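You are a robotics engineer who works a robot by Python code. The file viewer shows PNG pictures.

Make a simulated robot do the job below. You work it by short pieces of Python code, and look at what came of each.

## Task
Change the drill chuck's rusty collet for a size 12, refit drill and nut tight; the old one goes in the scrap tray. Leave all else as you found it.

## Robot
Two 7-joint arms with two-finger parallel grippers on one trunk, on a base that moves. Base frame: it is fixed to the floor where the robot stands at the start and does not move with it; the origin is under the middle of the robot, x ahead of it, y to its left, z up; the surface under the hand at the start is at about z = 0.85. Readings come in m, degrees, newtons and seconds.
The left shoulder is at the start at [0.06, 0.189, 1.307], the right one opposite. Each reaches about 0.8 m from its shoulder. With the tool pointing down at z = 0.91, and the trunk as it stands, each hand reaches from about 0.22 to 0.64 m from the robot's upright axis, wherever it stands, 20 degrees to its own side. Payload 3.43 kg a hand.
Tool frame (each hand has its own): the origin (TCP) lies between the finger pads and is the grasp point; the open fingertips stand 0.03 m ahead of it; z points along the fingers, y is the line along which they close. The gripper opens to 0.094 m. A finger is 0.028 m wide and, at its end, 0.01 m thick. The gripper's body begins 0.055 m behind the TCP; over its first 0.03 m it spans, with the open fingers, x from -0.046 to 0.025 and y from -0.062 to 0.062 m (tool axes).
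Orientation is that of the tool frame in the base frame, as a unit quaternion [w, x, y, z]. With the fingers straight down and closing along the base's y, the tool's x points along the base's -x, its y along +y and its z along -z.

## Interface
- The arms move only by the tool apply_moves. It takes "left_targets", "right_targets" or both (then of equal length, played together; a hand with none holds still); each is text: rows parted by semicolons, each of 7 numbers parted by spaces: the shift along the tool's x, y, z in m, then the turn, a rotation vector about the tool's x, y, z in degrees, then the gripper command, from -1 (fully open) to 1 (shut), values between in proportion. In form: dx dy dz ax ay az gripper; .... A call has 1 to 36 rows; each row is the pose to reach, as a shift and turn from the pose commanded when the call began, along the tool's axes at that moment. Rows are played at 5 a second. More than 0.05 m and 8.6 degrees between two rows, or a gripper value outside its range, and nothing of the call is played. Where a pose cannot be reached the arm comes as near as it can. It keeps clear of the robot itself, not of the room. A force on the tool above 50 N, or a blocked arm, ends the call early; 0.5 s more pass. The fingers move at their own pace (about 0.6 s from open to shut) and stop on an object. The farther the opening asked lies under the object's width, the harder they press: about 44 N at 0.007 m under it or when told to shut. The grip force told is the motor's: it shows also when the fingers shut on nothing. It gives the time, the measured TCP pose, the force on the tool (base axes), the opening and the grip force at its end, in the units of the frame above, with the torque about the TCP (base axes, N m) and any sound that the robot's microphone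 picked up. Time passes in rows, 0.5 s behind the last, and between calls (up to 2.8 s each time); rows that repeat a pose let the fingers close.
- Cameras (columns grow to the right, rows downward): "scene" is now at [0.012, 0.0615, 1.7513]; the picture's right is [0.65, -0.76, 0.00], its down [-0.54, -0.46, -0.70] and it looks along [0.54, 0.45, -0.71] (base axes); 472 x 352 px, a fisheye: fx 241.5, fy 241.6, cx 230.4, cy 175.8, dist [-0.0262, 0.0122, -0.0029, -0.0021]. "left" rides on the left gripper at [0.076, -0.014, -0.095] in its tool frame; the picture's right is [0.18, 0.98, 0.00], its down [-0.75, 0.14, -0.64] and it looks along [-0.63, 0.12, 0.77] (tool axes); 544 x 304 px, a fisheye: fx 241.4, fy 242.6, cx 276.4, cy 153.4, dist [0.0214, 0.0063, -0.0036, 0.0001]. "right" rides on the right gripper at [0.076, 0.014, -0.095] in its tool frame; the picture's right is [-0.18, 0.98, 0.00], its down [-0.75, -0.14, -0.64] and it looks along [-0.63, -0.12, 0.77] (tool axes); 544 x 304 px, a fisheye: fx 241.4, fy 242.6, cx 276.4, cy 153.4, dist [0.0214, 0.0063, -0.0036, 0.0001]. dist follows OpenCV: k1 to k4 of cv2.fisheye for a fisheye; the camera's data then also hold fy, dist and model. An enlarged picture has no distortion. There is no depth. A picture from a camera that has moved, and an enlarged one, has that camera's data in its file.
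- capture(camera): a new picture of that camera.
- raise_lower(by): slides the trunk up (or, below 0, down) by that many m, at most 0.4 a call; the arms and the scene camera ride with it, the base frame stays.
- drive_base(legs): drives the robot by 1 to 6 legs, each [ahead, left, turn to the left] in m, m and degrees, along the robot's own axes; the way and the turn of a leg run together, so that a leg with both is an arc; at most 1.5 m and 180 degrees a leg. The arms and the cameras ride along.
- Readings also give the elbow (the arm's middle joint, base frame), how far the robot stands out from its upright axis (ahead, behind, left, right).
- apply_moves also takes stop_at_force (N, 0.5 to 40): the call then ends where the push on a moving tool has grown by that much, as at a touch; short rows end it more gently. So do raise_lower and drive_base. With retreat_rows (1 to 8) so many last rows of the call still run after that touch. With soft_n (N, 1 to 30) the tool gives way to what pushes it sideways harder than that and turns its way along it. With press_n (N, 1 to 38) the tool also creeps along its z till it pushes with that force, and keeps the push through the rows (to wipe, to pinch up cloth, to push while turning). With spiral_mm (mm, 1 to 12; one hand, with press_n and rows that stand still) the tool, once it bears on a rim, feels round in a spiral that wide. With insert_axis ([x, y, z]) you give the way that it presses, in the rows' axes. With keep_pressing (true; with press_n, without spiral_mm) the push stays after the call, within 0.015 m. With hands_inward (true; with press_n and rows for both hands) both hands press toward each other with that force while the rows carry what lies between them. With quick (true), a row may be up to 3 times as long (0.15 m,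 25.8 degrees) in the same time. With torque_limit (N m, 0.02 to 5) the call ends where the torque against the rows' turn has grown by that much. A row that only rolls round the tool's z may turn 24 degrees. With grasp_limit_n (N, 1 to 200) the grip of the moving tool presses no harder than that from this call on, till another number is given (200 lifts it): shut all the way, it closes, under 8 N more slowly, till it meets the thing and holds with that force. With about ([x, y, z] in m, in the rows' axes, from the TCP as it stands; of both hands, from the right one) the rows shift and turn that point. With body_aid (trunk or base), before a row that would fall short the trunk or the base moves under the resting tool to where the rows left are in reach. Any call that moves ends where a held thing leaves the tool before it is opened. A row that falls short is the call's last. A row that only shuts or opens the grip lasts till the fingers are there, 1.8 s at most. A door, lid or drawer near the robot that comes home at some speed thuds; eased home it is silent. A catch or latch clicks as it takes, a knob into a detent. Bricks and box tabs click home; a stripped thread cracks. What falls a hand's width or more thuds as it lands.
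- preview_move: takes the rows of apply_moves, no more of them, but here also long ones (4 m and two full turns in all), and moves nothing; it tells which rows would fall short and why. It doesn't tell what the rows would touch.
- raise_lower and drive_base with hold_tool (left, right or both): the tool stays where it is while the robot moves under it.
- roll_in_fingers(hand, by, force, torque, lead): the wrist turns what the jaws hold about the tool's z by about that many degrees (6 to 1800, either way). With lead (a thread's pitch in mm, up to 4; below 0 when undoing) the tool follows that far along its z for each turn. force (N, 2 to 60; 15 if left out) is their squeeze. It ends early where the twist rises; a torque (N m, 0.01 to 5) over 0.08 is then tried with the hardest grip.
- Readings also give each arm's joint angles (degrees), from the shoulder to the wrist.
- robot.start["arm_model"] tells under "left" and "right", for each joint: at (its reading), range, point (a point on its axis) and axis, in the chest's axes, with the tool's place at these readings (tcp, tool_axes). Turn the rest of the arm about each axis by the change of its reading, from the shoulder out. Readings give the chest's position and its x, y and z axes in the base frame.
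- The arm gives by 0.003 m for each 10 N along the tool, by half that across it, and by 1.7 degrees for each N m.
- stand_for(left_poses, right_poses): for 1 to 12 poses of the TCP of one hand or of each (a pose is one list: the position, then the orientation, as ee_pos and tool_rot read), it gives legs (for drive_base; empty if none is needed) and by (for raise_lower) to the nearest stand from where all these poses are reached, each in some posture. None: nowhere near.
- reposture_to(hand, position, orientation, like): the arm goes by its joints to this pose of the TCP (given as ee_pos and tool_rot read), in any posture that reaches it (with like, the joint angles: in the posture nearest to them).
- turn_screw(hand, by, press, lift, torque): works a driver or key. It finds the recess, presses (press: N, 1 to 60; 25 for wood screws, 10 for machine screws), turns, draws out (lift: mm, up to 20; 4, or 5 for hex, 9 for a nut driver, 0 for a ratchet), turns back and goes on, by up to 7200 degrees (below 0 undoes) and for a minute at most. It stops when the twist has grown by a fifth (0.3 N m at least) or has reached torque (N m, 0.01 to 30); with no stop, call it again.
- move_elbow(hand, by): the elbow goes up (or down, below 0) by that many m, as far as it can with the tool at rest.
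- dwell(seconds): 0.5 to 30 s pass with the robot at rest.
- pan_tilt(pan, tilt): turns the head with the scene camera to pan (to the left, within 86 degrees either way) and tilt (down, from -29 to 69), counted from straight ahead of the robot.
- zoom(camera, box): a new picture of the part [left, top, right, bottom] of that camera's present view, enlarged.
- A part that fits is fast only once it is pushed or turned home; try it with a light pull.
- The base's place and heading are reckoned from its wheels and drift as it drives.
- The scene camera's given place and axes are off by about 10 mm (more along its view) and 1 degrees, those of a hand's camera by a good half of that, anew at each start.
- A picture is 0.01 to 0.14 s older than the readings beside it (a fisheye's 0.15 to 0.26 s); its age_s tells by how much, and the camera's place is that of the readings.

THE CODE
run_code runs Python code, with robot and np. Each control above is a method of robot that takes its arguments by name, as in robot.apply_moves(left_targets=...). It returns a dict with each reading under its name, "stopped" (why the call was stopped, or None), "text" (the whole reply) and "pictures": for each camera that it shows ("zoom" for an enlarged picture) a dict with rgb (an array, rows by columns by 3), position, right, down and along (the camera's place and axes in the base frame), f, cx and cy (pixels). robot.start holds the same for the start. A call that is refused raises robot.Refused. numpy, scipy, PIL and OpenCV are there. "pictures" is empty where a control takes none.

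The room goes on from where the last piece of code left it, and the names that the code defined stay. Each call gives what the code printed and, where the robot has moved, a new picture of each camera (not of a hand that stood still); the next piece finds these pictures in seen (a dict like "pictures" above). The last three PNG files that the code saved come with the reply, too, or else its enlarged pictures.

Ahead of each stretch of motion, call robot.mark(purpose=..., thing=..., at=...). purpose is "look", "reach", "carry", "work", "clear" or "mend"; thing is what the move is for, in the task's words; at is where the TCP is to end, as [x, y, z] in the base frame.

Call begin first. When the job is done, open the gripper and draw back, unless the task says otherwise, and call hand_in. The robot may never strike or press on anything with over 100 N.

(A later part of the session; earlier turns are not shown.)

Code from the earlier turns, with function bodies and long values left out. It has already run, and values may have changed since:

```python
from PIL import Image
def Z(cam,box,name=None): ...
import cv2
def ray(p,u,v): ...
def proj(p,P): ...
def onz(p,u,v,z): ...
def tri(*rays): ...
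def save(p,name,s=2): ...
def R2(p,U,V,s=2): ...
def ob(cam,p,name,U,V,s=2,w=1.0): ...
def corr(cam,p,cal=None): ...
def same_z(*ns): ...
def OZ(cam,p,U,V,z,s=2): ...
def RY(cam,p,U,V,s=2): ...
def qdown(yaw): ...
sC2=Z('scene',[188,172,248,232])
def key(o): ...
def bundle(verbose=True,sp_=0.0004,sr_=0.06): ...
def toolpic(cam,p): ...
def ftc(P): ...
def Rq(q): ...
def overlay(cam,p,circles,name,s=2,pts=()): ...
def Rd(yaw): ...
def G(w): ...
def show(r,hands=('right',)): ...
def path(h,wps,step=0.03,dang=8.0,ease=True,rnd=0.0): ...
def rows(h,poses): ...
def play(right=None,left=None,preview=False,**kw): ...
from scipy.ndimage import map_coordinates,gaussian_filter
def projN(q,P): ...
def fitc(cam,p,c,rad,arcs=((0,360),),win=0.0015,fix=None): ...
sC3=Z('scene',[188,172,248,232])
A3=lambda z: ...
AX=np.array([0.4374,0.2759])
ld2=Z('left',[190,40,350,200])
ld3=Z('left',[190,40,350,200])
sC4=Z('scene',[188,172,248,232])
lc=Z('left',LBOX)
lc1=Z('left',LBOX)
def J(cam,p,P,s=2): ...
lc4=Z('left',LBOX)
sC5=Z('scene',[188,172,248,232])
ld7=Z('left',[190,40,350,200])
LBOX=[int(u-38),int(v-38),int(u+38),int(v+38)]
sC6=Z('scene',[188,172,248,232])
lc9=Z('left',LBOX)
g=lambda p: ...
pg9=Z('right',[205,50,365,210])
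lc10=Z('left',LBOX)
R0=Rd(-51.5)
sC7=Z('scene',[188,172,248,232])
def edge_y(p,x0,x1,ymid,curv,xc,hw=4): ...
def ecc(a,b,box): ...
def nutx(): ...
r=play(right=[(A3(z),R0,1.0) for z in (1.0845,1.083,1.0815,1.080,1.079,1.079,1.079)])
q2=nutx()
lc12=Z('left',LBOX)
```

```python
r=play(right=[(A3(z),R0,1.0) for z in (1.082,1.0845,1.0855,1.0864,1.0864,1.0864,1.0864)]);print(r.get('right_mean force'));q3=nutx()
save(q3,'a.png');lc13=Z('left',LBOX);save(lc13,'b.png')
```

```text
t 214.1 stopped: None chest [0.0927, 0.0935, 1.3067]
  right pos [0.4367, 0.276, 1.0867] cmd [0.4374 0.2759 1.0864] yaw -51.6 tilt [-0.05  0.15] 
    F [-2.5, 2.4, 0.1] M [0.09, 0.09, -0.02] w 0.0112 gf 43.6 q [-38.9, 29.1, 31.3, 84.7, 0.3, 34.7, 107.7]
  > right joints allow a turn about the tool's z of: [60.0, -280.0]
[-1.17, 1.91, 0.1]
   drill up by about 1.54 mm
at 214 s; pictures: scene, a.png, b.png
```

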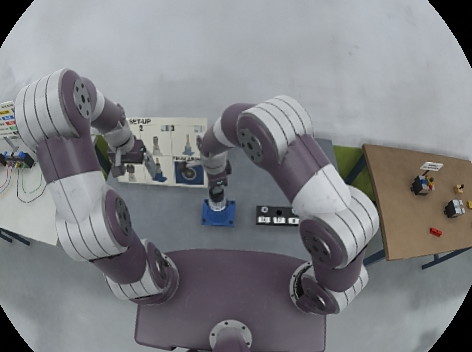

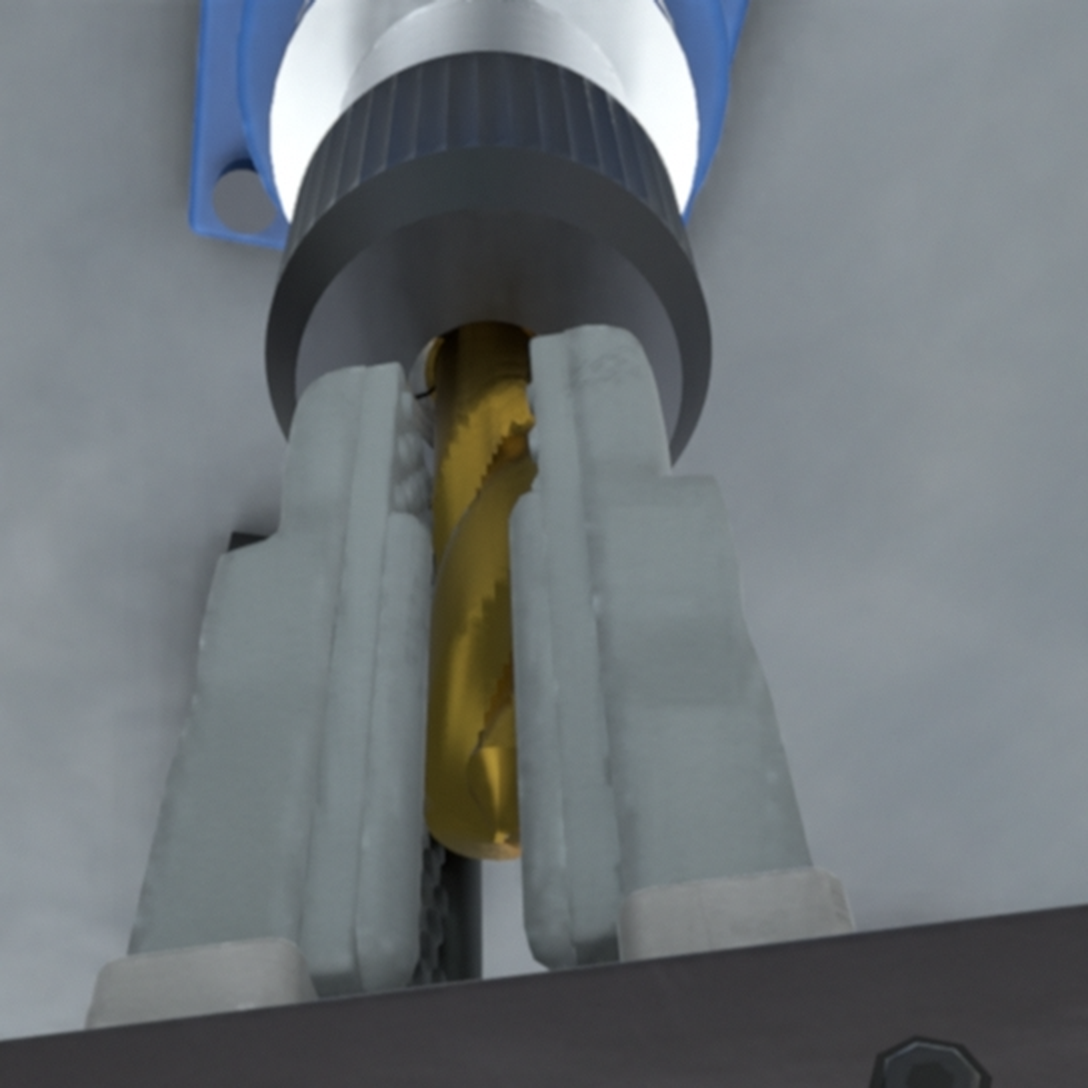

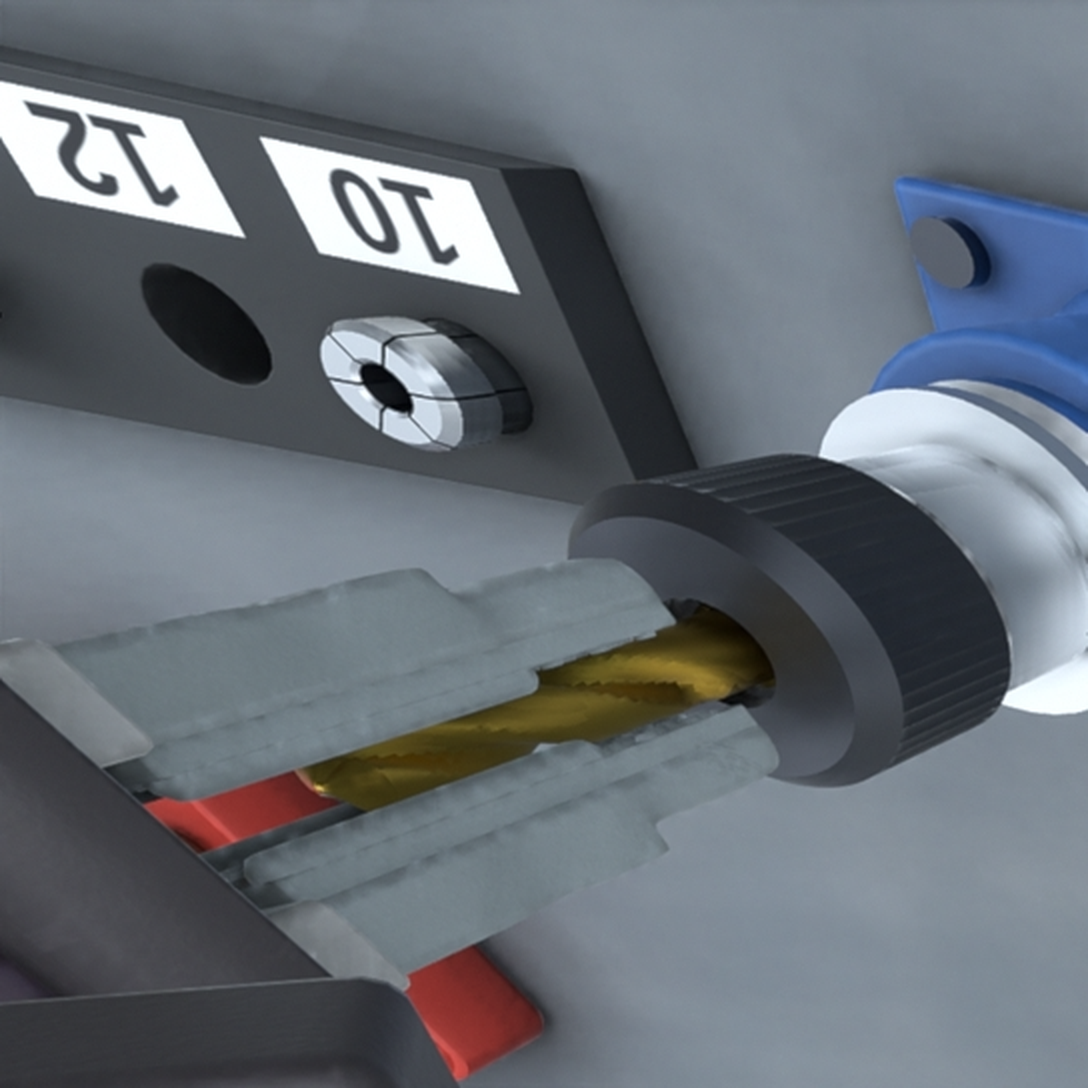

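```python
def ecc2(a,b,box,d0,grad=False):
    x0,y0,x1,y1=box;W=np.array([[1,0,x0+d0[0]],[0,1,y0+d0[1]]],np.float32)
    f=g if not grad else (lambda p:np.log(g(p)+5)-gaussian_filter(np.log(g(p)+5),1.5))
    _,W=cv2.findTransformECC(f(a)[y0:y1,x0:x1],f(b),W,cv2.MOTION_TRANSLATION,(3,200,1e-7),None,1);return (W[:,2]-[x0,y0]).round(3)
print('drill tip',ecc2(sC2,sC6,(205,64,246,95),(-4,0)),'flange',ecc2(sC2,sC6,(180,268,295,304),(-4,0)),'bolts',ecc2(sC2,sC6,(110,350,160,410),(-3,0)),ecc2(sC2,sC6,(315,365,365,422),(-3,0)))
print('collet slits',ecc2(sC4,sC5,(205,173,246,192),(0,0),True),ecc2(sC4,sC5,(243,155,254,166),(0,0),True),'flange',ecc2(sC4,sC5,(176,268,291,304),(0,0)))
print('left view collet',ecc2(lc1,lc4,(352,322,410,352),(0,0),True),'holder',ecc2(lc1,lc4,(420,180,540,375),(-1,0)),J('left',lc4,A3(1.03),1)/1000)
Image.fromarray(np.hstack([sC4['rgb'][120:250,170:290],sC5['rgb'][120:250,170:290]])).resize((1200,650),Image.LANCZOS).save('a.png')
Image.fromarray(np.hstack([ld3['rgb'][130:290,190:350],ld7['rgb'][130:290,190:350]])).resize((1280,640),Image.LANCZOS).save('b.png')
```

```text
drill tip [-5.393  0.349] flange [-3.96 -0.55] bolts [-3.194 -0.49 ] [-3.3   -0.791]
collet slits [-0.319 -0.143] [ 0.117 -0.072] flange [-0.168  0.217]
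Traceback (most recent call last):
  File "code55", line 8, in <module>
    print('left view collet',ecc2(lc1,lc4,(352,322,410,352),(0,0),True),'holder',ecc2(lc1,lc4,(420,180,540,375),(-1,0)),J('left',lc4,A3(1.03),1)/1000)
                             ~~~~^^^^^^^^^^^^^^^^^^^^^^^^^^^^^^^^^^^^^^
  File "code55", line 5, in ecc2
    _,W=cv2.findTransformECC(f(a)[y0:y1,x0:x1],f(b),W,cv2.MOTION_TRANSLATION,(3,200,1e-7),None,1);return (W[:,2]-[x0,y0]).round(3)
        ~~~~~~~~~~~~~~~~~~~~^^^^^^^^^^^^^^^^^^^^^^^^^^^^^^^^^^^^^^^^^^^^^^^^^^^^^^^^^^^^^^^^^^^^^
cv2.error: OpenCV(4.12.0) /io/opencv/modules/video/src/ecc.cpp:589: error: (-7:Iterations do not converge) The algorithm stopped before its convergence. The correlation is going to be minimized. Images may be uncorrelated or non-overlapped in function 'findTransformECC'
at 214 s; pictures: none, as the robot has not moved
```

```python
robot.mark(purpose="mend",thing="drill",at=[*map(float,AX),1.158])
AD=AX+np.array([-0.0002,0.0002]);D3=lambda z:np.array([*AD,z])
r=play(right=[(D3(z),R0,1.0) for z in (1.089,1.093,1.096,1.097,1.097,1.097,1.097)]);print(r.get('right_mean force'))
r=play(right=path('right',[(D3(1.158),None,None)],step=0.012)+[(D3(1.158),R0,1.0)]*3);print(r.get('right_mean force'))
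q4=Z('right',[225,15,335,125]);save(q4,'a.png');lc14=Z('left',LBOX);save(lc14,'b.png');sC8=Z('scene',[188,172,248,232]);save(sC8,'c.png')
```

```text
t 215.6 stopped: None chest [0.093, 0.093, 1.3068]
  right pos [0.4377, 0.2767, 1.0987] cmd [0.4372 0.2761 1.097 ] yaw -51.7 tilt [ 0.05 -0.15] 
    F [0.8, -0.3, -1.6] M [0.03, -0.02, 0.01] w 0.0112 gf 44.3 q [-39.2, 27.8, 30.6, 85.2, -0.1, 36.3, 108.3]
  > right joints allow a turn about the tool's z of: [60.0, -280.0]
[0.13, 0.19, -1.26]
t 217.9 stopped: None chest [0.0936, 0.0928, 1.3063]
  right pos [0.4374, 0.2757, 1.1573] cmd [0.4372 0.2761 1.158 ] yaw -51.7 tilt [ 0.05 -0.15] 
    F [0.0, 0.1, -1.9] M [0.0, 0.03, -0.04] w 0.0112 gf 44.2 q [-39.3, 21.7, 27.0, 86.7, -0.1, 44.5, 108.3]
  > right joints allow a turn about the tool's z of: [60.0, -280.0]
[0.1, -0.19, -1.03]
at 218 s; pictures: scene, right, a.png, b.png, c.png
```

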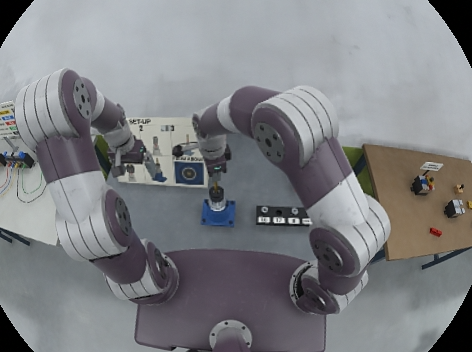

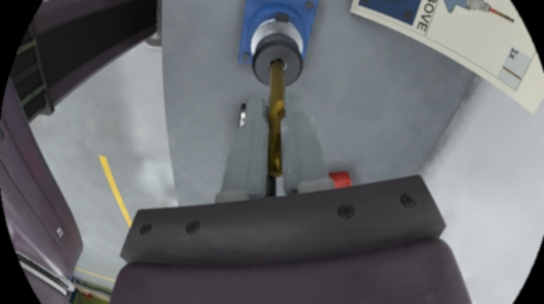

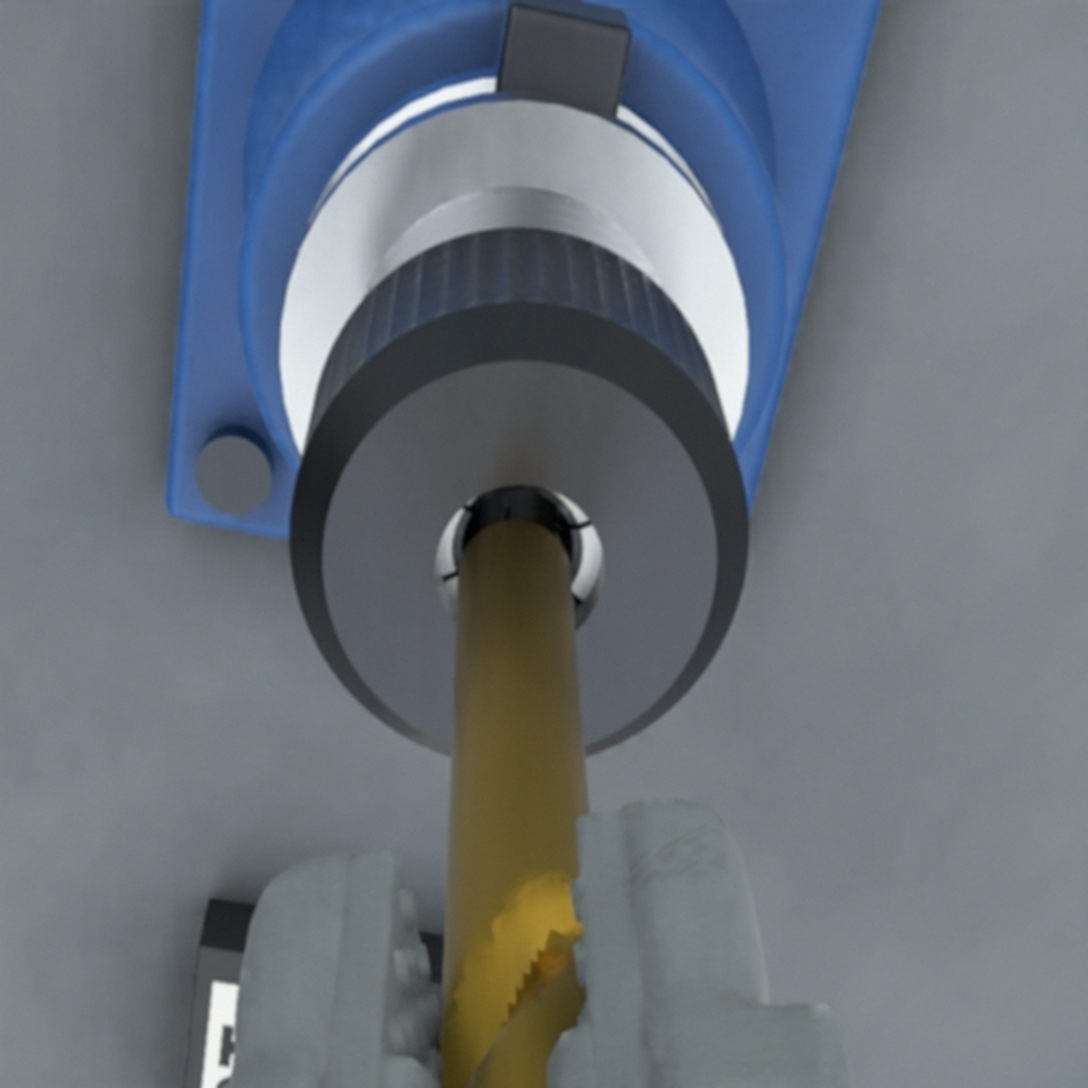

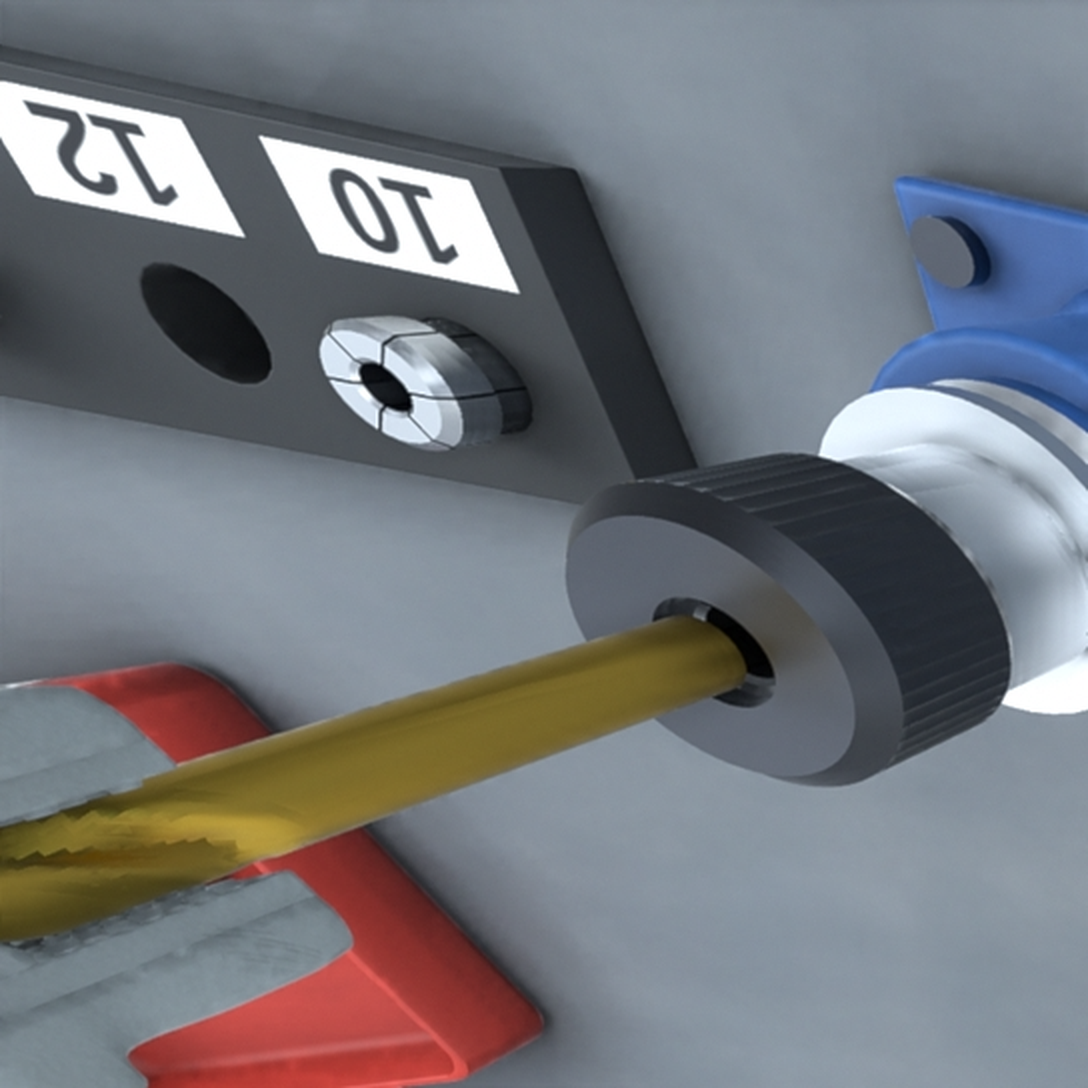

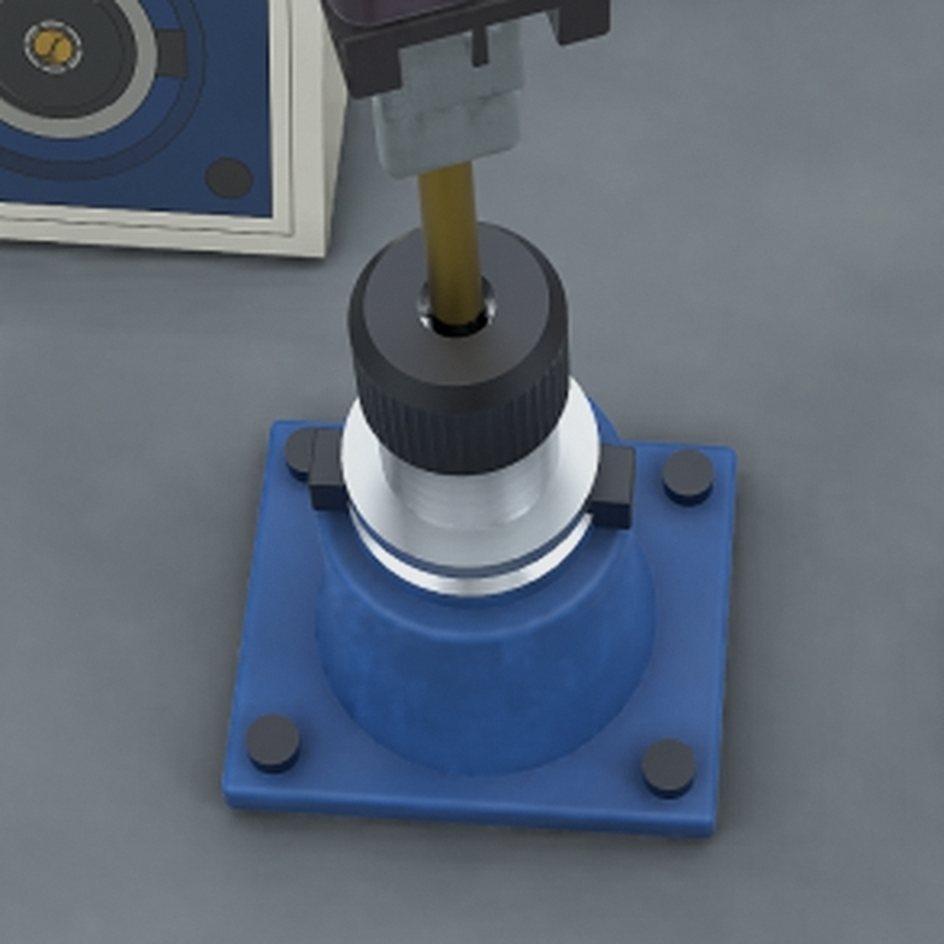

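```python
robot.mark(purpose="mend",thing="drill",at=[*map(float,AD),1.085])
zs=[1.155,1.152,1.149]+list(np.arange(1.144,1.091,-0.005))
r=play(right=[(D3(z),R0,1.0) for z in zs],stop_at_force=6)
if not r['stopped']:
    r=play(right=[(D3(z),R0,1.0) for z in (1.090,1.087,1.084,1.081,1.078,1.0755,1.074,1.074,1.074)]);print(r.get('right_mean force'));q5=nutx()
    save(q5,'a.png')
```

```text
t 221.1 stopped: None chest [0.0936, 0.093, 1.3063]
  right pos [0.4388, 0.2766, 1.0944] cmd [0.4372 0.2761 1.094 ] yaw -51.7 tilt [ 0.05 -0.15] 
    F [-0.2, 0.8, -0.9] M [0.02, 0.06, 0.03] w 0.0112 gf 44.1 q [-39.1, 28.4, 30.7, 84.9, -0.1, 35.9, 108.2]
  > right joints allow a turn about the tool's z of: [60.0, -280.0]
t 223.0 stopped: None chest [0.092, 0.0904, 1.3063]
  right pos [0.4379, 0.2777, 1.0851] cmd [0.4372 0.2761 1.074 ] yaw -51.7 tilt [ 0.46 -0.1 ] 
    F [0.0, -1.9, 25.7] M [-0.26, -0.01, 0.0] w 0.0112 gf 44.1 q [-39.3, 29.7, 31.1, 84.1, -0.6, 34.9, 108.8]
  > right joints allow a turn about the tool's z of: [60.0, -280.0]
[-0.08, -2.48, 25.35]
   drill up by about 0.17 mm
at 223 s; pictures: scene, right, a.png
```

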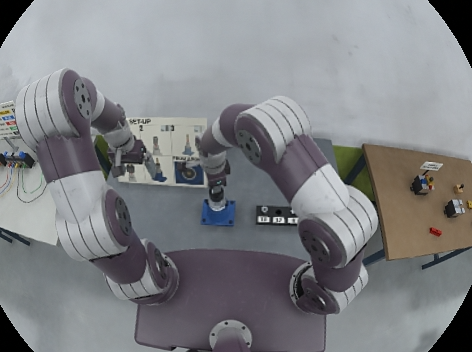

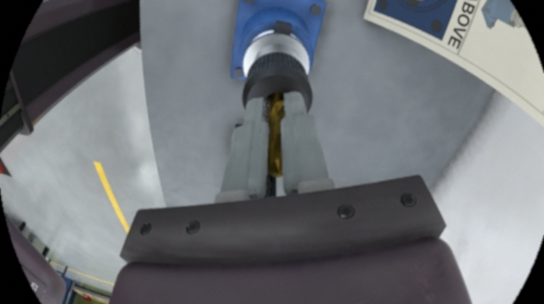

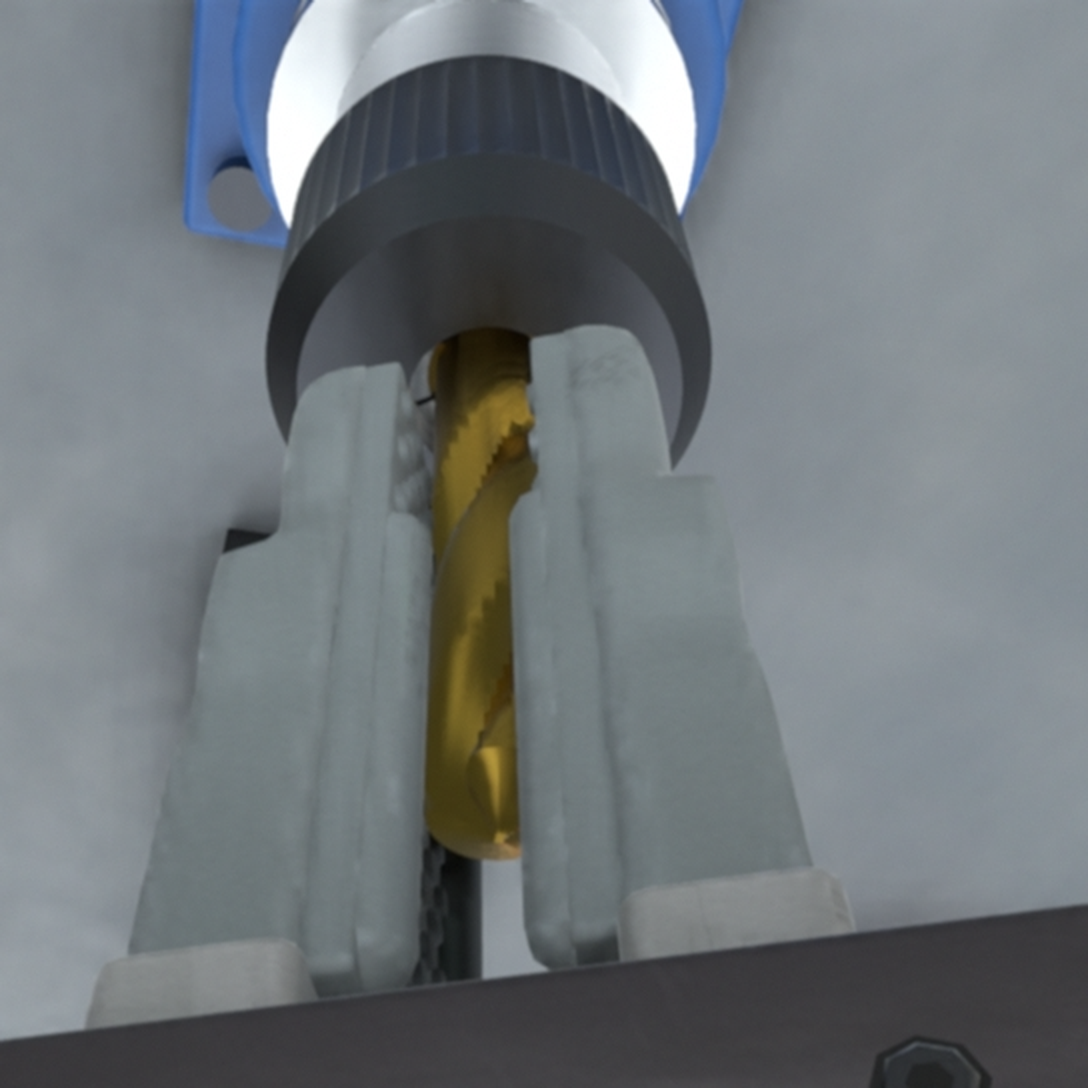

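```python
r=play(right=[(D3(z),R0,1.0) for z in (1.076,1.079,1.0815,1.083,1.084,1.0845,1.0847,1.0847,1.0847)]);print(r.get('right_mean force'));nutx()
r=play(right=[(D3(z),R0,1.0) for z in (1.0852,1.0856,1.086,1.086,1.086,1.086,1.086)]);print(r.get('right_mean force'));q6=nutx()
save(q6,'a.png');lc15=Z('left',LBOX);save(lc15,'b.png')
```

```text
t 224.9 stopped: None chest [0.0941, 0.0926, 1.3059]
  right pos [0.4373, 0.2758, 1.0858] cmd [0.4372 0.2761 1.0847] yaw -51.7 tilt [0. 0.] 
    F [0.4, 0.7, -0.9] M [0.03, -0.01, 0.01] w 0.0112 gf 43.5 q [-39.2, 29.1, 31.3, 84.7, -0.1, 34.8, 108.2]
  > right joints allow a turn about the tool's z of: [60.0, -280.0]
[-0.11, 0.72, -0.93]
   drill up by about 1.17 mm
t 226.4 stopped: None chest [0.0941, 0.0925, 1.306]
  right pos [0.439, 0.2769, 1.087] cmd [0.4372 0.2761 1.086 ] yaw -51.7 tilt [ 0.05 -0.15] 
    F [-0.5, -0.4, -1.1] M [-0.01, 0.0, 0.0] w 0.0112 gf 44.0 q [-39.2, 29.1, 31.2, 84.7, -0.1, 34.9, 108.3]
  > right joints allow a turn about the tool's z of: [60.0, -280.0]
[0.19, 0.0, -1.14]
   drill up by about 1.97 mm
at 226 s; pictures: scene, a.png, b.png
```

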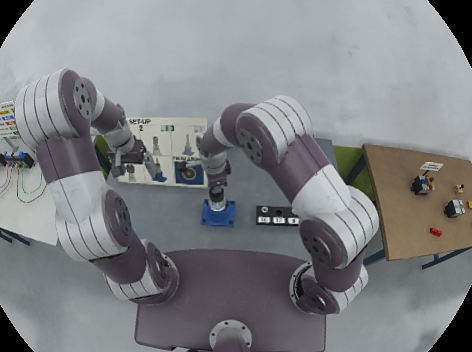

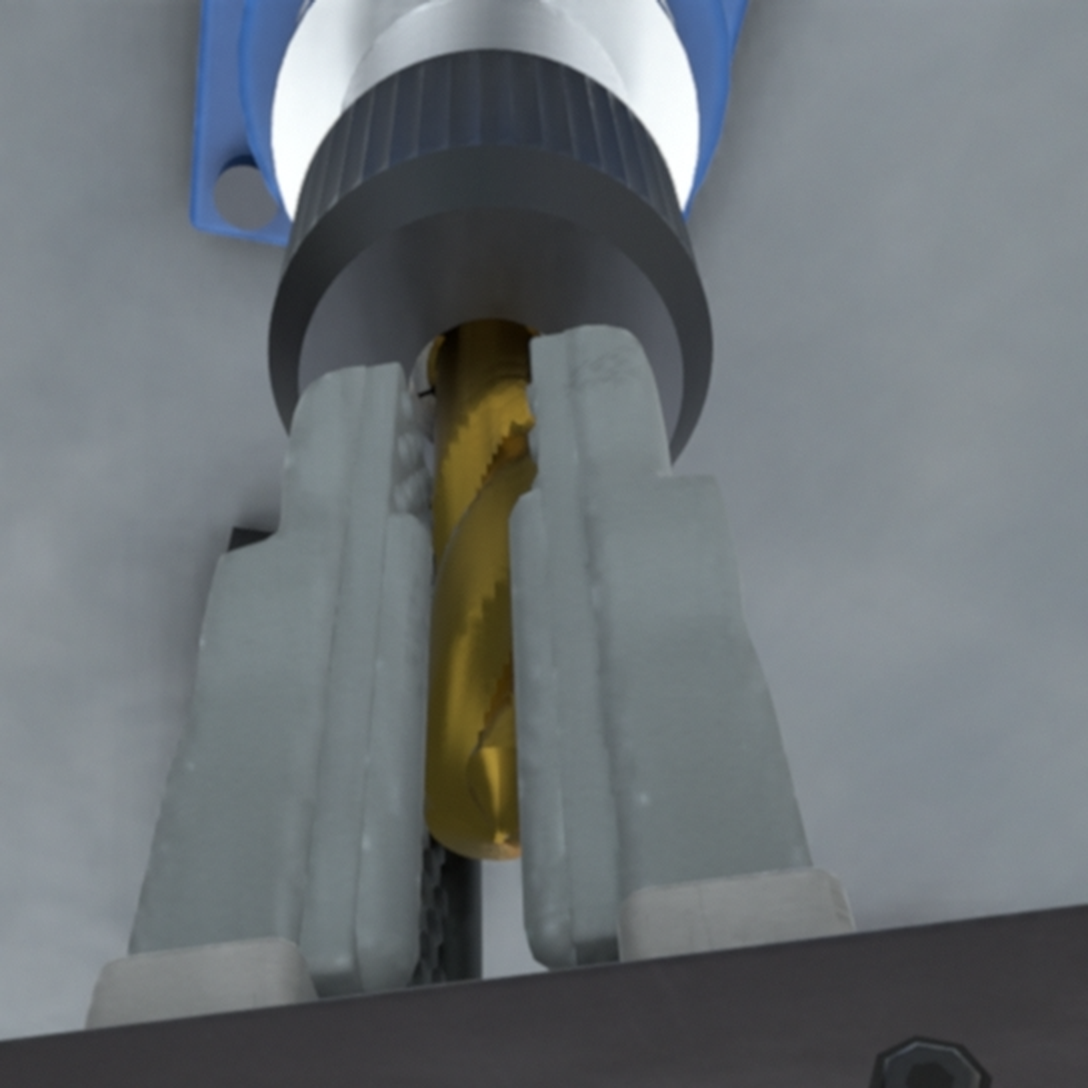

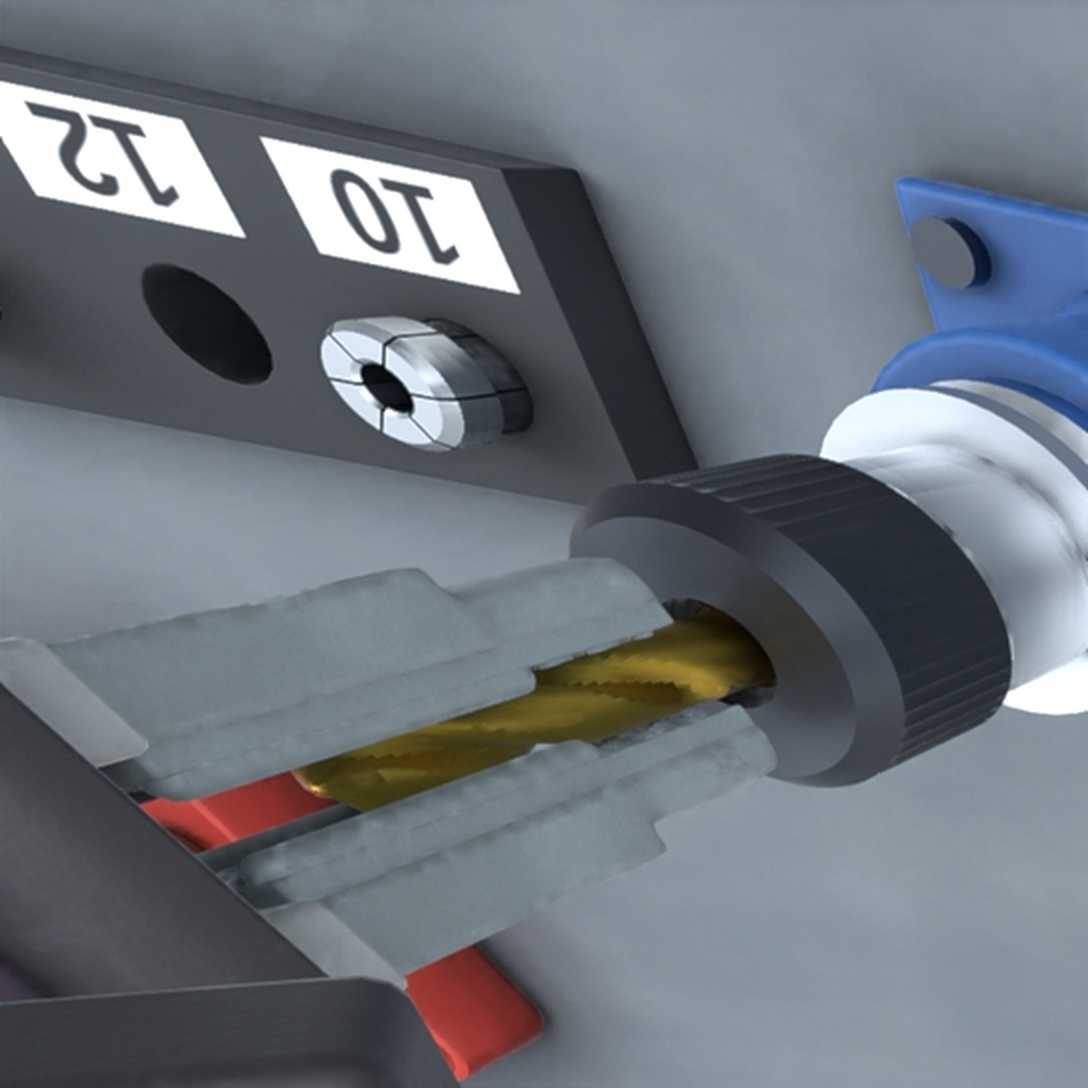

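```python
robot.mark(purpose="mend",thing="drill",at=[*map(float,AD),1.084])
r=play(right=[(D3(z),R0,1.0) for z in (1.0845,1.083,1.083,1.083)]);print(r.get('right_mean force'));nutx()
robot.mark(purpose="mend",thing="chuck nut",at=[*map(float,AD),1.055])
ps=[(D3(1.0835),R0,G(.062))]*3+[(D3(z),R0,G(.062)) for z in (1.079,1.071,1.063,1.057,1.0545)]+[(D3(1.0545),R0,1.0)]*2
r=play(right=ps)
lc16=Z('left',LBOX);pg10=Z('right',[205,50,365,210])
def turn(ys,z=1.0545,**kw):
    r=play(right=[(D3(z),Rd(-51.5+y),1.0) for y in ys],**kw);return r
if not r['stopped']:
    r=turn([4,10,16]);lc17=Z('left',LBOX);pg11=Z('right',[205,50,365,210])
    Image.fromarray(np.hstack([x['rgb'][215:405,300:525] for x in (lc16,lc17)])).resize((1350,570),Image.LANCZOS).save('a.png')
    Image.fromarray(np.hstack([x['rgb'][50:380,90:400] for x in (pg10,pg11)])).resize((1240,660),Image.LANCZOS).save('b.png')
```

```text
t 227.3 stopped: None chest [0.0938, 0.0922, 1.306]
  right pos [0.4369, 0.277, 1.0847] cmd [0.4372 0.2761 1.083 ] yaw -51.7 tilt [ 0.1  -0.05] 
    F [0.8, 0.7, 4.7] M [-0.06, -0.06, -0.02] w 0.0112 gf 44.4 q [-39.2, 29.3, 31.2, 84.6, -0.3, 34.8, 108.5]
  > right joints allow a turn about the tool's z of: [60.0, -280.0]
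[0.21, -0.5, 4.15]
   drill up by about 0.90 mm
t 231.2 stopped: None chest [0.0952, 0.0917, 1.3058]
  right pos [0.4379, 0.2764, 1.0551] cmd [0.4372 0.2761 1.0545] yaw -51.7 tilt [-0.1  -0.21] 
    F [2.4, -0.2, 0.0] M [0.01, -0.01, 0.02] w 0.0492 gf 44.1 q [-39.3, 33.1, 32.6, 82.9, -0.2, 31.5, 108.5]
  > right joints allow a turn about the tool's z of: [60.0, -280.0]
t 232.2 stopped: None chest [0.094, 0.0931, 1.3064]
  right pos [0.438, 0.2762, 1.0552] cmd [0.4372 0.2761 1.0545] yaw -36.1 tilt [0. 0.] 
    F [0.2, -0.1, 1.0] M [0.04, 0.0, -0.27] w 0.0488 gf 43.8 q [-39.2, 33.1, 32.5, 82.8, -0.3, 31.5, 92.8]
  > right joints allow a turn about the tool's z of: [80.0, -260.0]
at 232 s; pictures: scene, right, a.png, b.png
```

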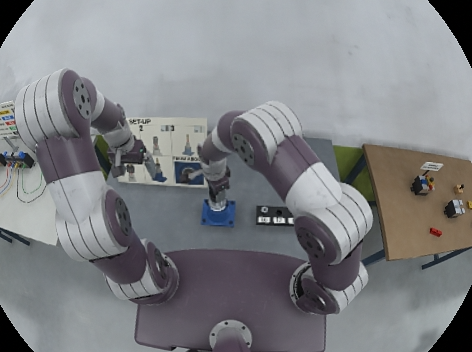

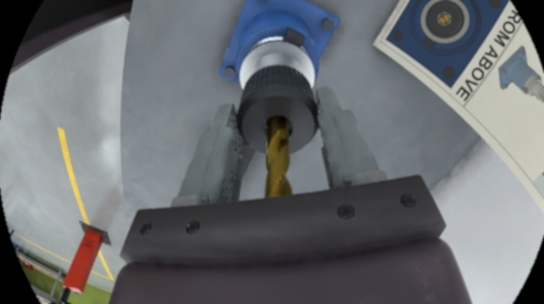

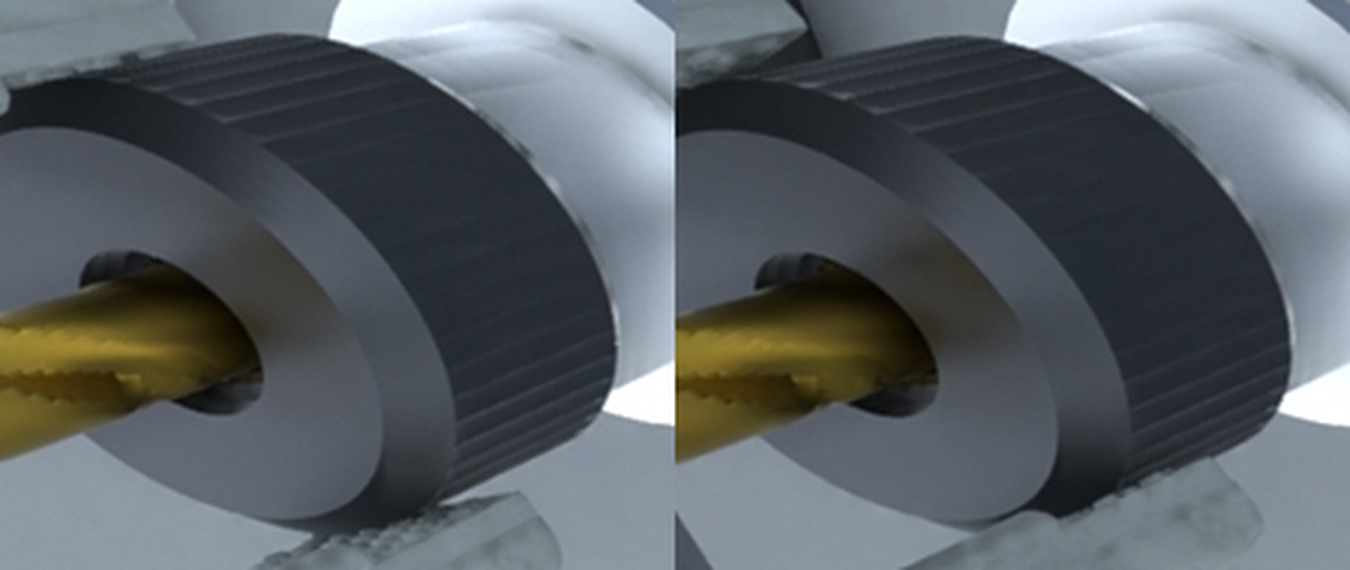

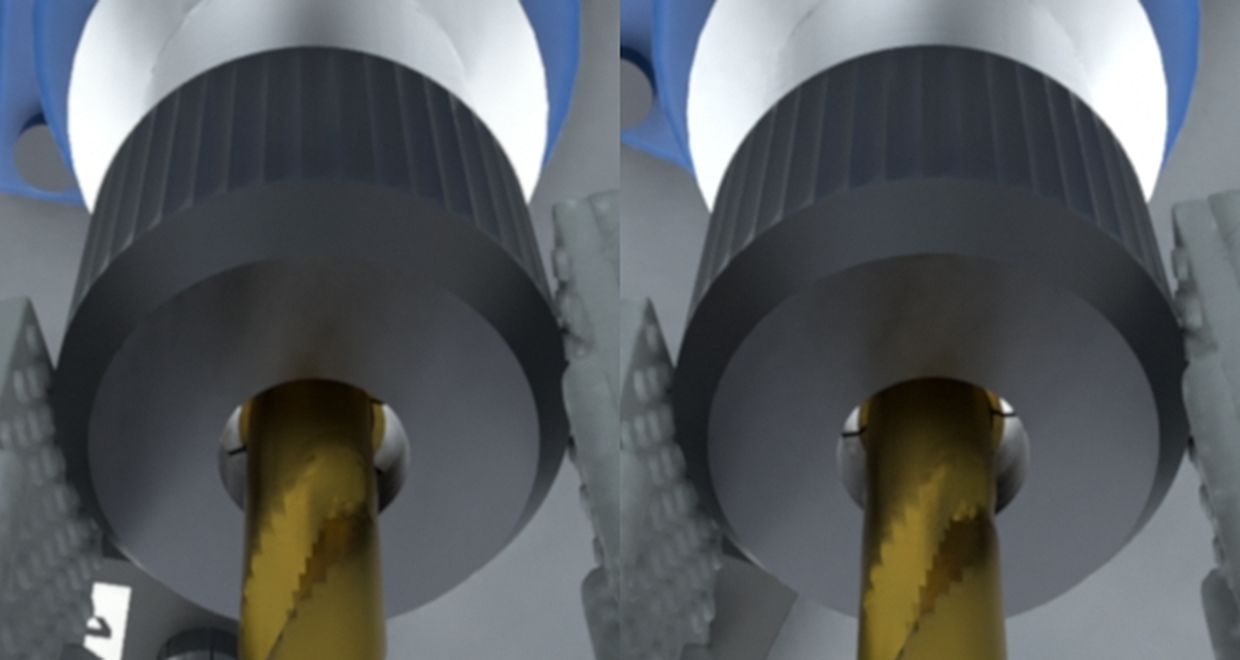

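```python
Image.fromarray(np.vstack([x['rgb'][290:380,255:400] for x in (lc9,lc10,lc17)])).resize((870,1620),Image.LANCZOS).save('a.png')
Image.fromarray(np.hstack([x['rgb'][220:500,180:310] for x in (pg9,pg10)])).resize((1040,1120),Image.LANCZOS).save('b.png')
print(J('left',lc10,A3(1.05),6)/1000)
print(J('right',pg9,A3(1.06),4)/1000)
```

```text
[[  2.6141  21.7869 -14.8111]
 [ 17.1674   8.9707   4.9082]]
[[ 21.2147  12.0117   0.2685]
 [  9.0645 -16.3874  15.6309]]
at 232 s; pictures: a.png, b.png
```

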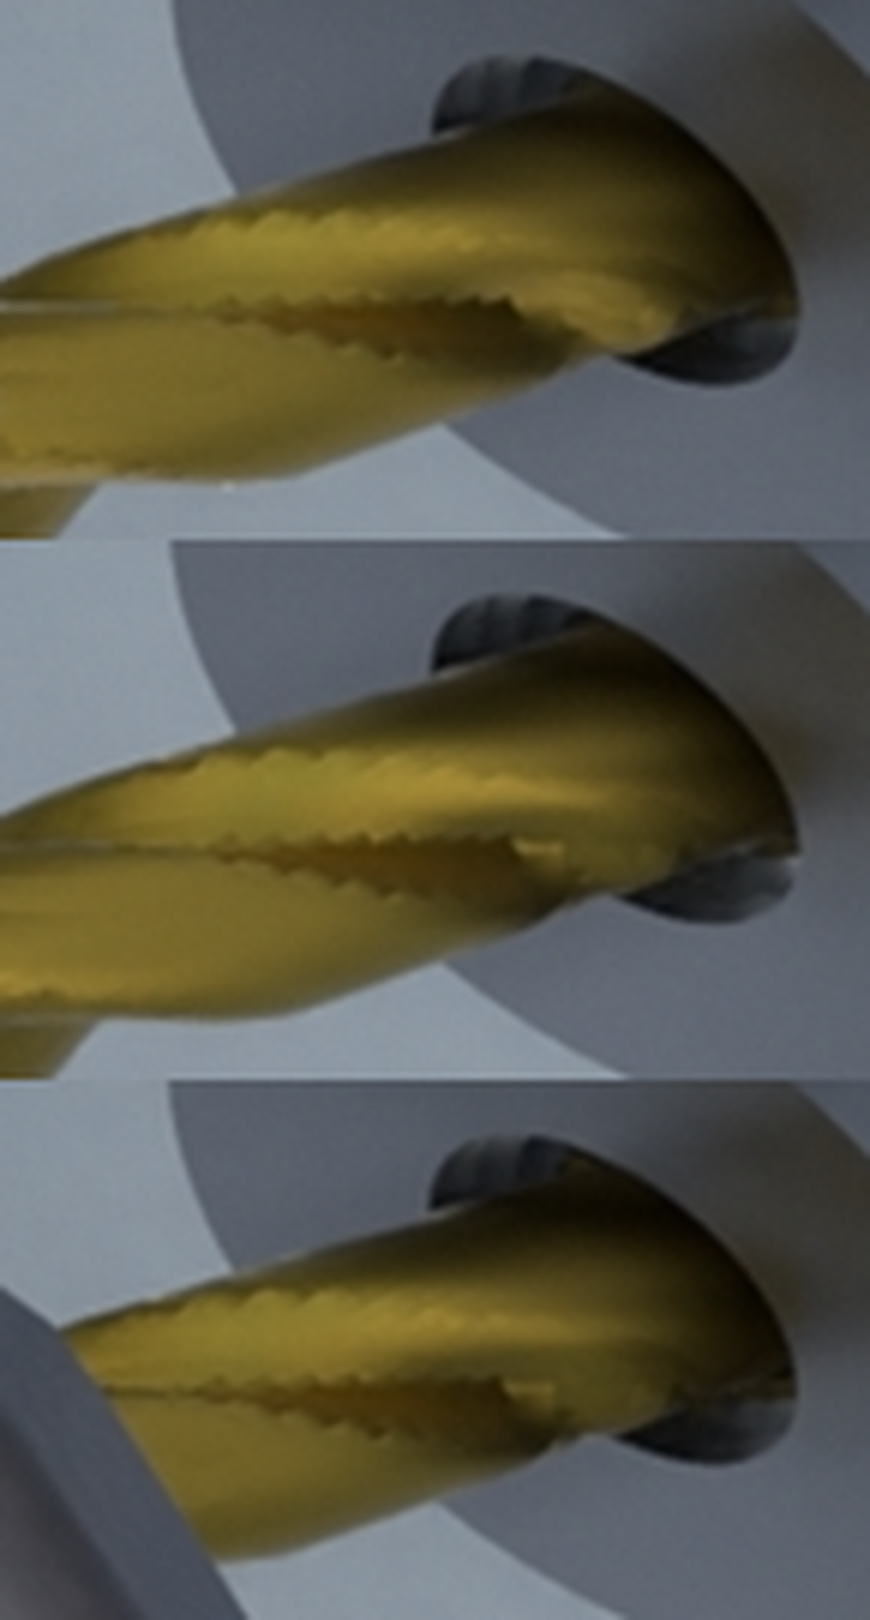

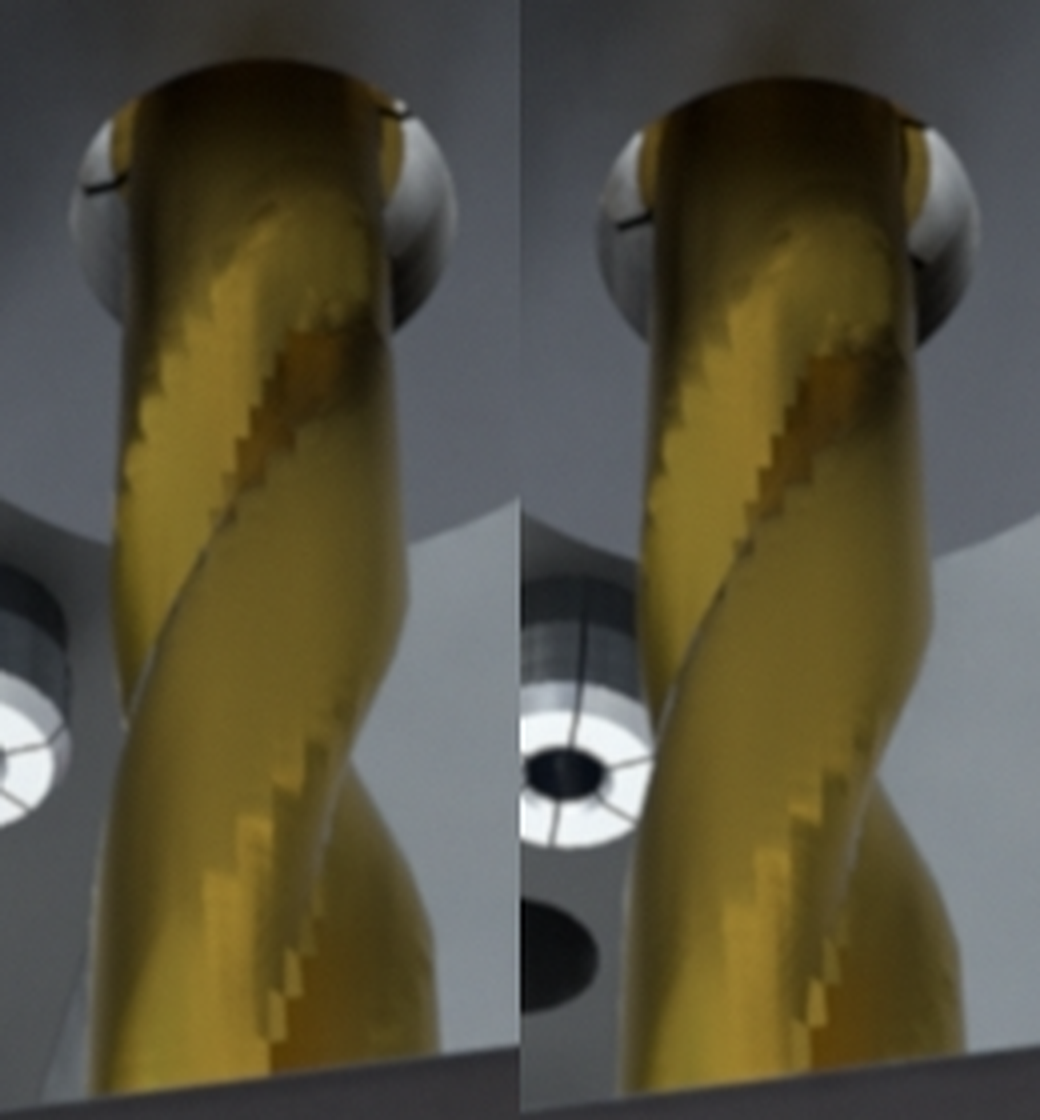

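```python
def line_pos(p,pts,normal,hw=4):
    I=np.log(p['rgb'].astype(float).mean(2)+3);out=[]
    s=np.linspace(-hw,hw,8*hw+1)
    for x,y in pts:
        v=map_coordinates(I,[y+s*normal[1],x+s*normal[0]],order=3);v=np.clip(np.percentile(v,60)-v,0,None)**2;out.append((v*s).sum()/v.sum())
    return np.mean(out)
def seg(a,b,n=12): return (np.linspace(a,b,n)+.5)/2-.5
def rel(a,b,box,d0,lines):
    d=ecc2(a,b,box,d0);print(' holder',d)
    for A,B in lines:
        t=np.subtract(B,A)/np.linalg.norm(np.subtract(B,A));nrm=np.array([-t[1],t[0]])
        print('   line',A,'n',nrm.round(2),'rel px %.2f'%(line_pos(b,seg(A,B)+d,nrm)-line_pos(a,seg(A,B),nrm)))
print('old collet, before/after right grip (3.5 px/mm)');rel(lc,lc1,(430,200,540,375),(1,0),[((770,684),(805,669)),((704,688),(730,691)),((642,714),(637,732))])
print('old collet, before/after left grip of drill (4.4 px/mm)');rel(ld2,ld3,(185,85,355,155),(2,-1),[((489,350),(488,380)),((493,412),(505,438)),((604,372),(606,400)),((575,450),(594,430))])
print('old collet, before/after drill drawn (2.2 px/mm)');rel(sC3,sC4,(185,200,282,245),(-3,1),[((433,346),(426,360)),((476,345),(484,362)),((494,319),(510,321)),((409,314),(423,314))])
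def tipxy(p,box): 
    x0,y0,x1,y1=box;return Image.fromarray(p['rgb'][y0:y1,x0:x1]).resize((600,600),Image.LANCZOS)
im=Image.new('RGB',(1200,1200))
for i,p in enumerate((ld2,ld3)):
    im.paste(tipxy(p,(210,410,310,510)),(600*i,0));im.paste(tipxy(p,(215,140,315,240)),(600*i,600))
im.save('a.png')
```

```text
old collet, before/after right grip (3.5 px/mm)
 holder [ 0.908 -0.192]
   line (770, 684) n [0.39 0.92] rel px -1.23
   line (704, 688) n [-0.11  0.99] rel px -1.10
   line (642, 714) n [-0.96 -0.27] rel px 1.44
old collet, before/after left grip of drill (4.4 px/mm)
 holder [ 1.762 -1.196]
   line (489, 350) n [-1.   -0.03] rel px -0.17
   line (493, 412) n [-0.91  0.42] rel px -0.29
   line (604, 372) n [-1.    0.07] rel px -0.23
   line (575, 450) n [0.72 0.69] rel px 0.01
old collet, before/after drill drawn (2.2 px/mm)
 holder [-3.269  1.213]
   line (433, 346) n [-0.89 -0.45] rel px -0.11
   line (476, 345) n [-0.9   0.43] rel px -0.16
   line (494, 319) n [-0.12  0.99] rel px 0.08
   line (409, 314) n [-0.  1.] rel px -0.48
at 232 s; pictures: a.png
```

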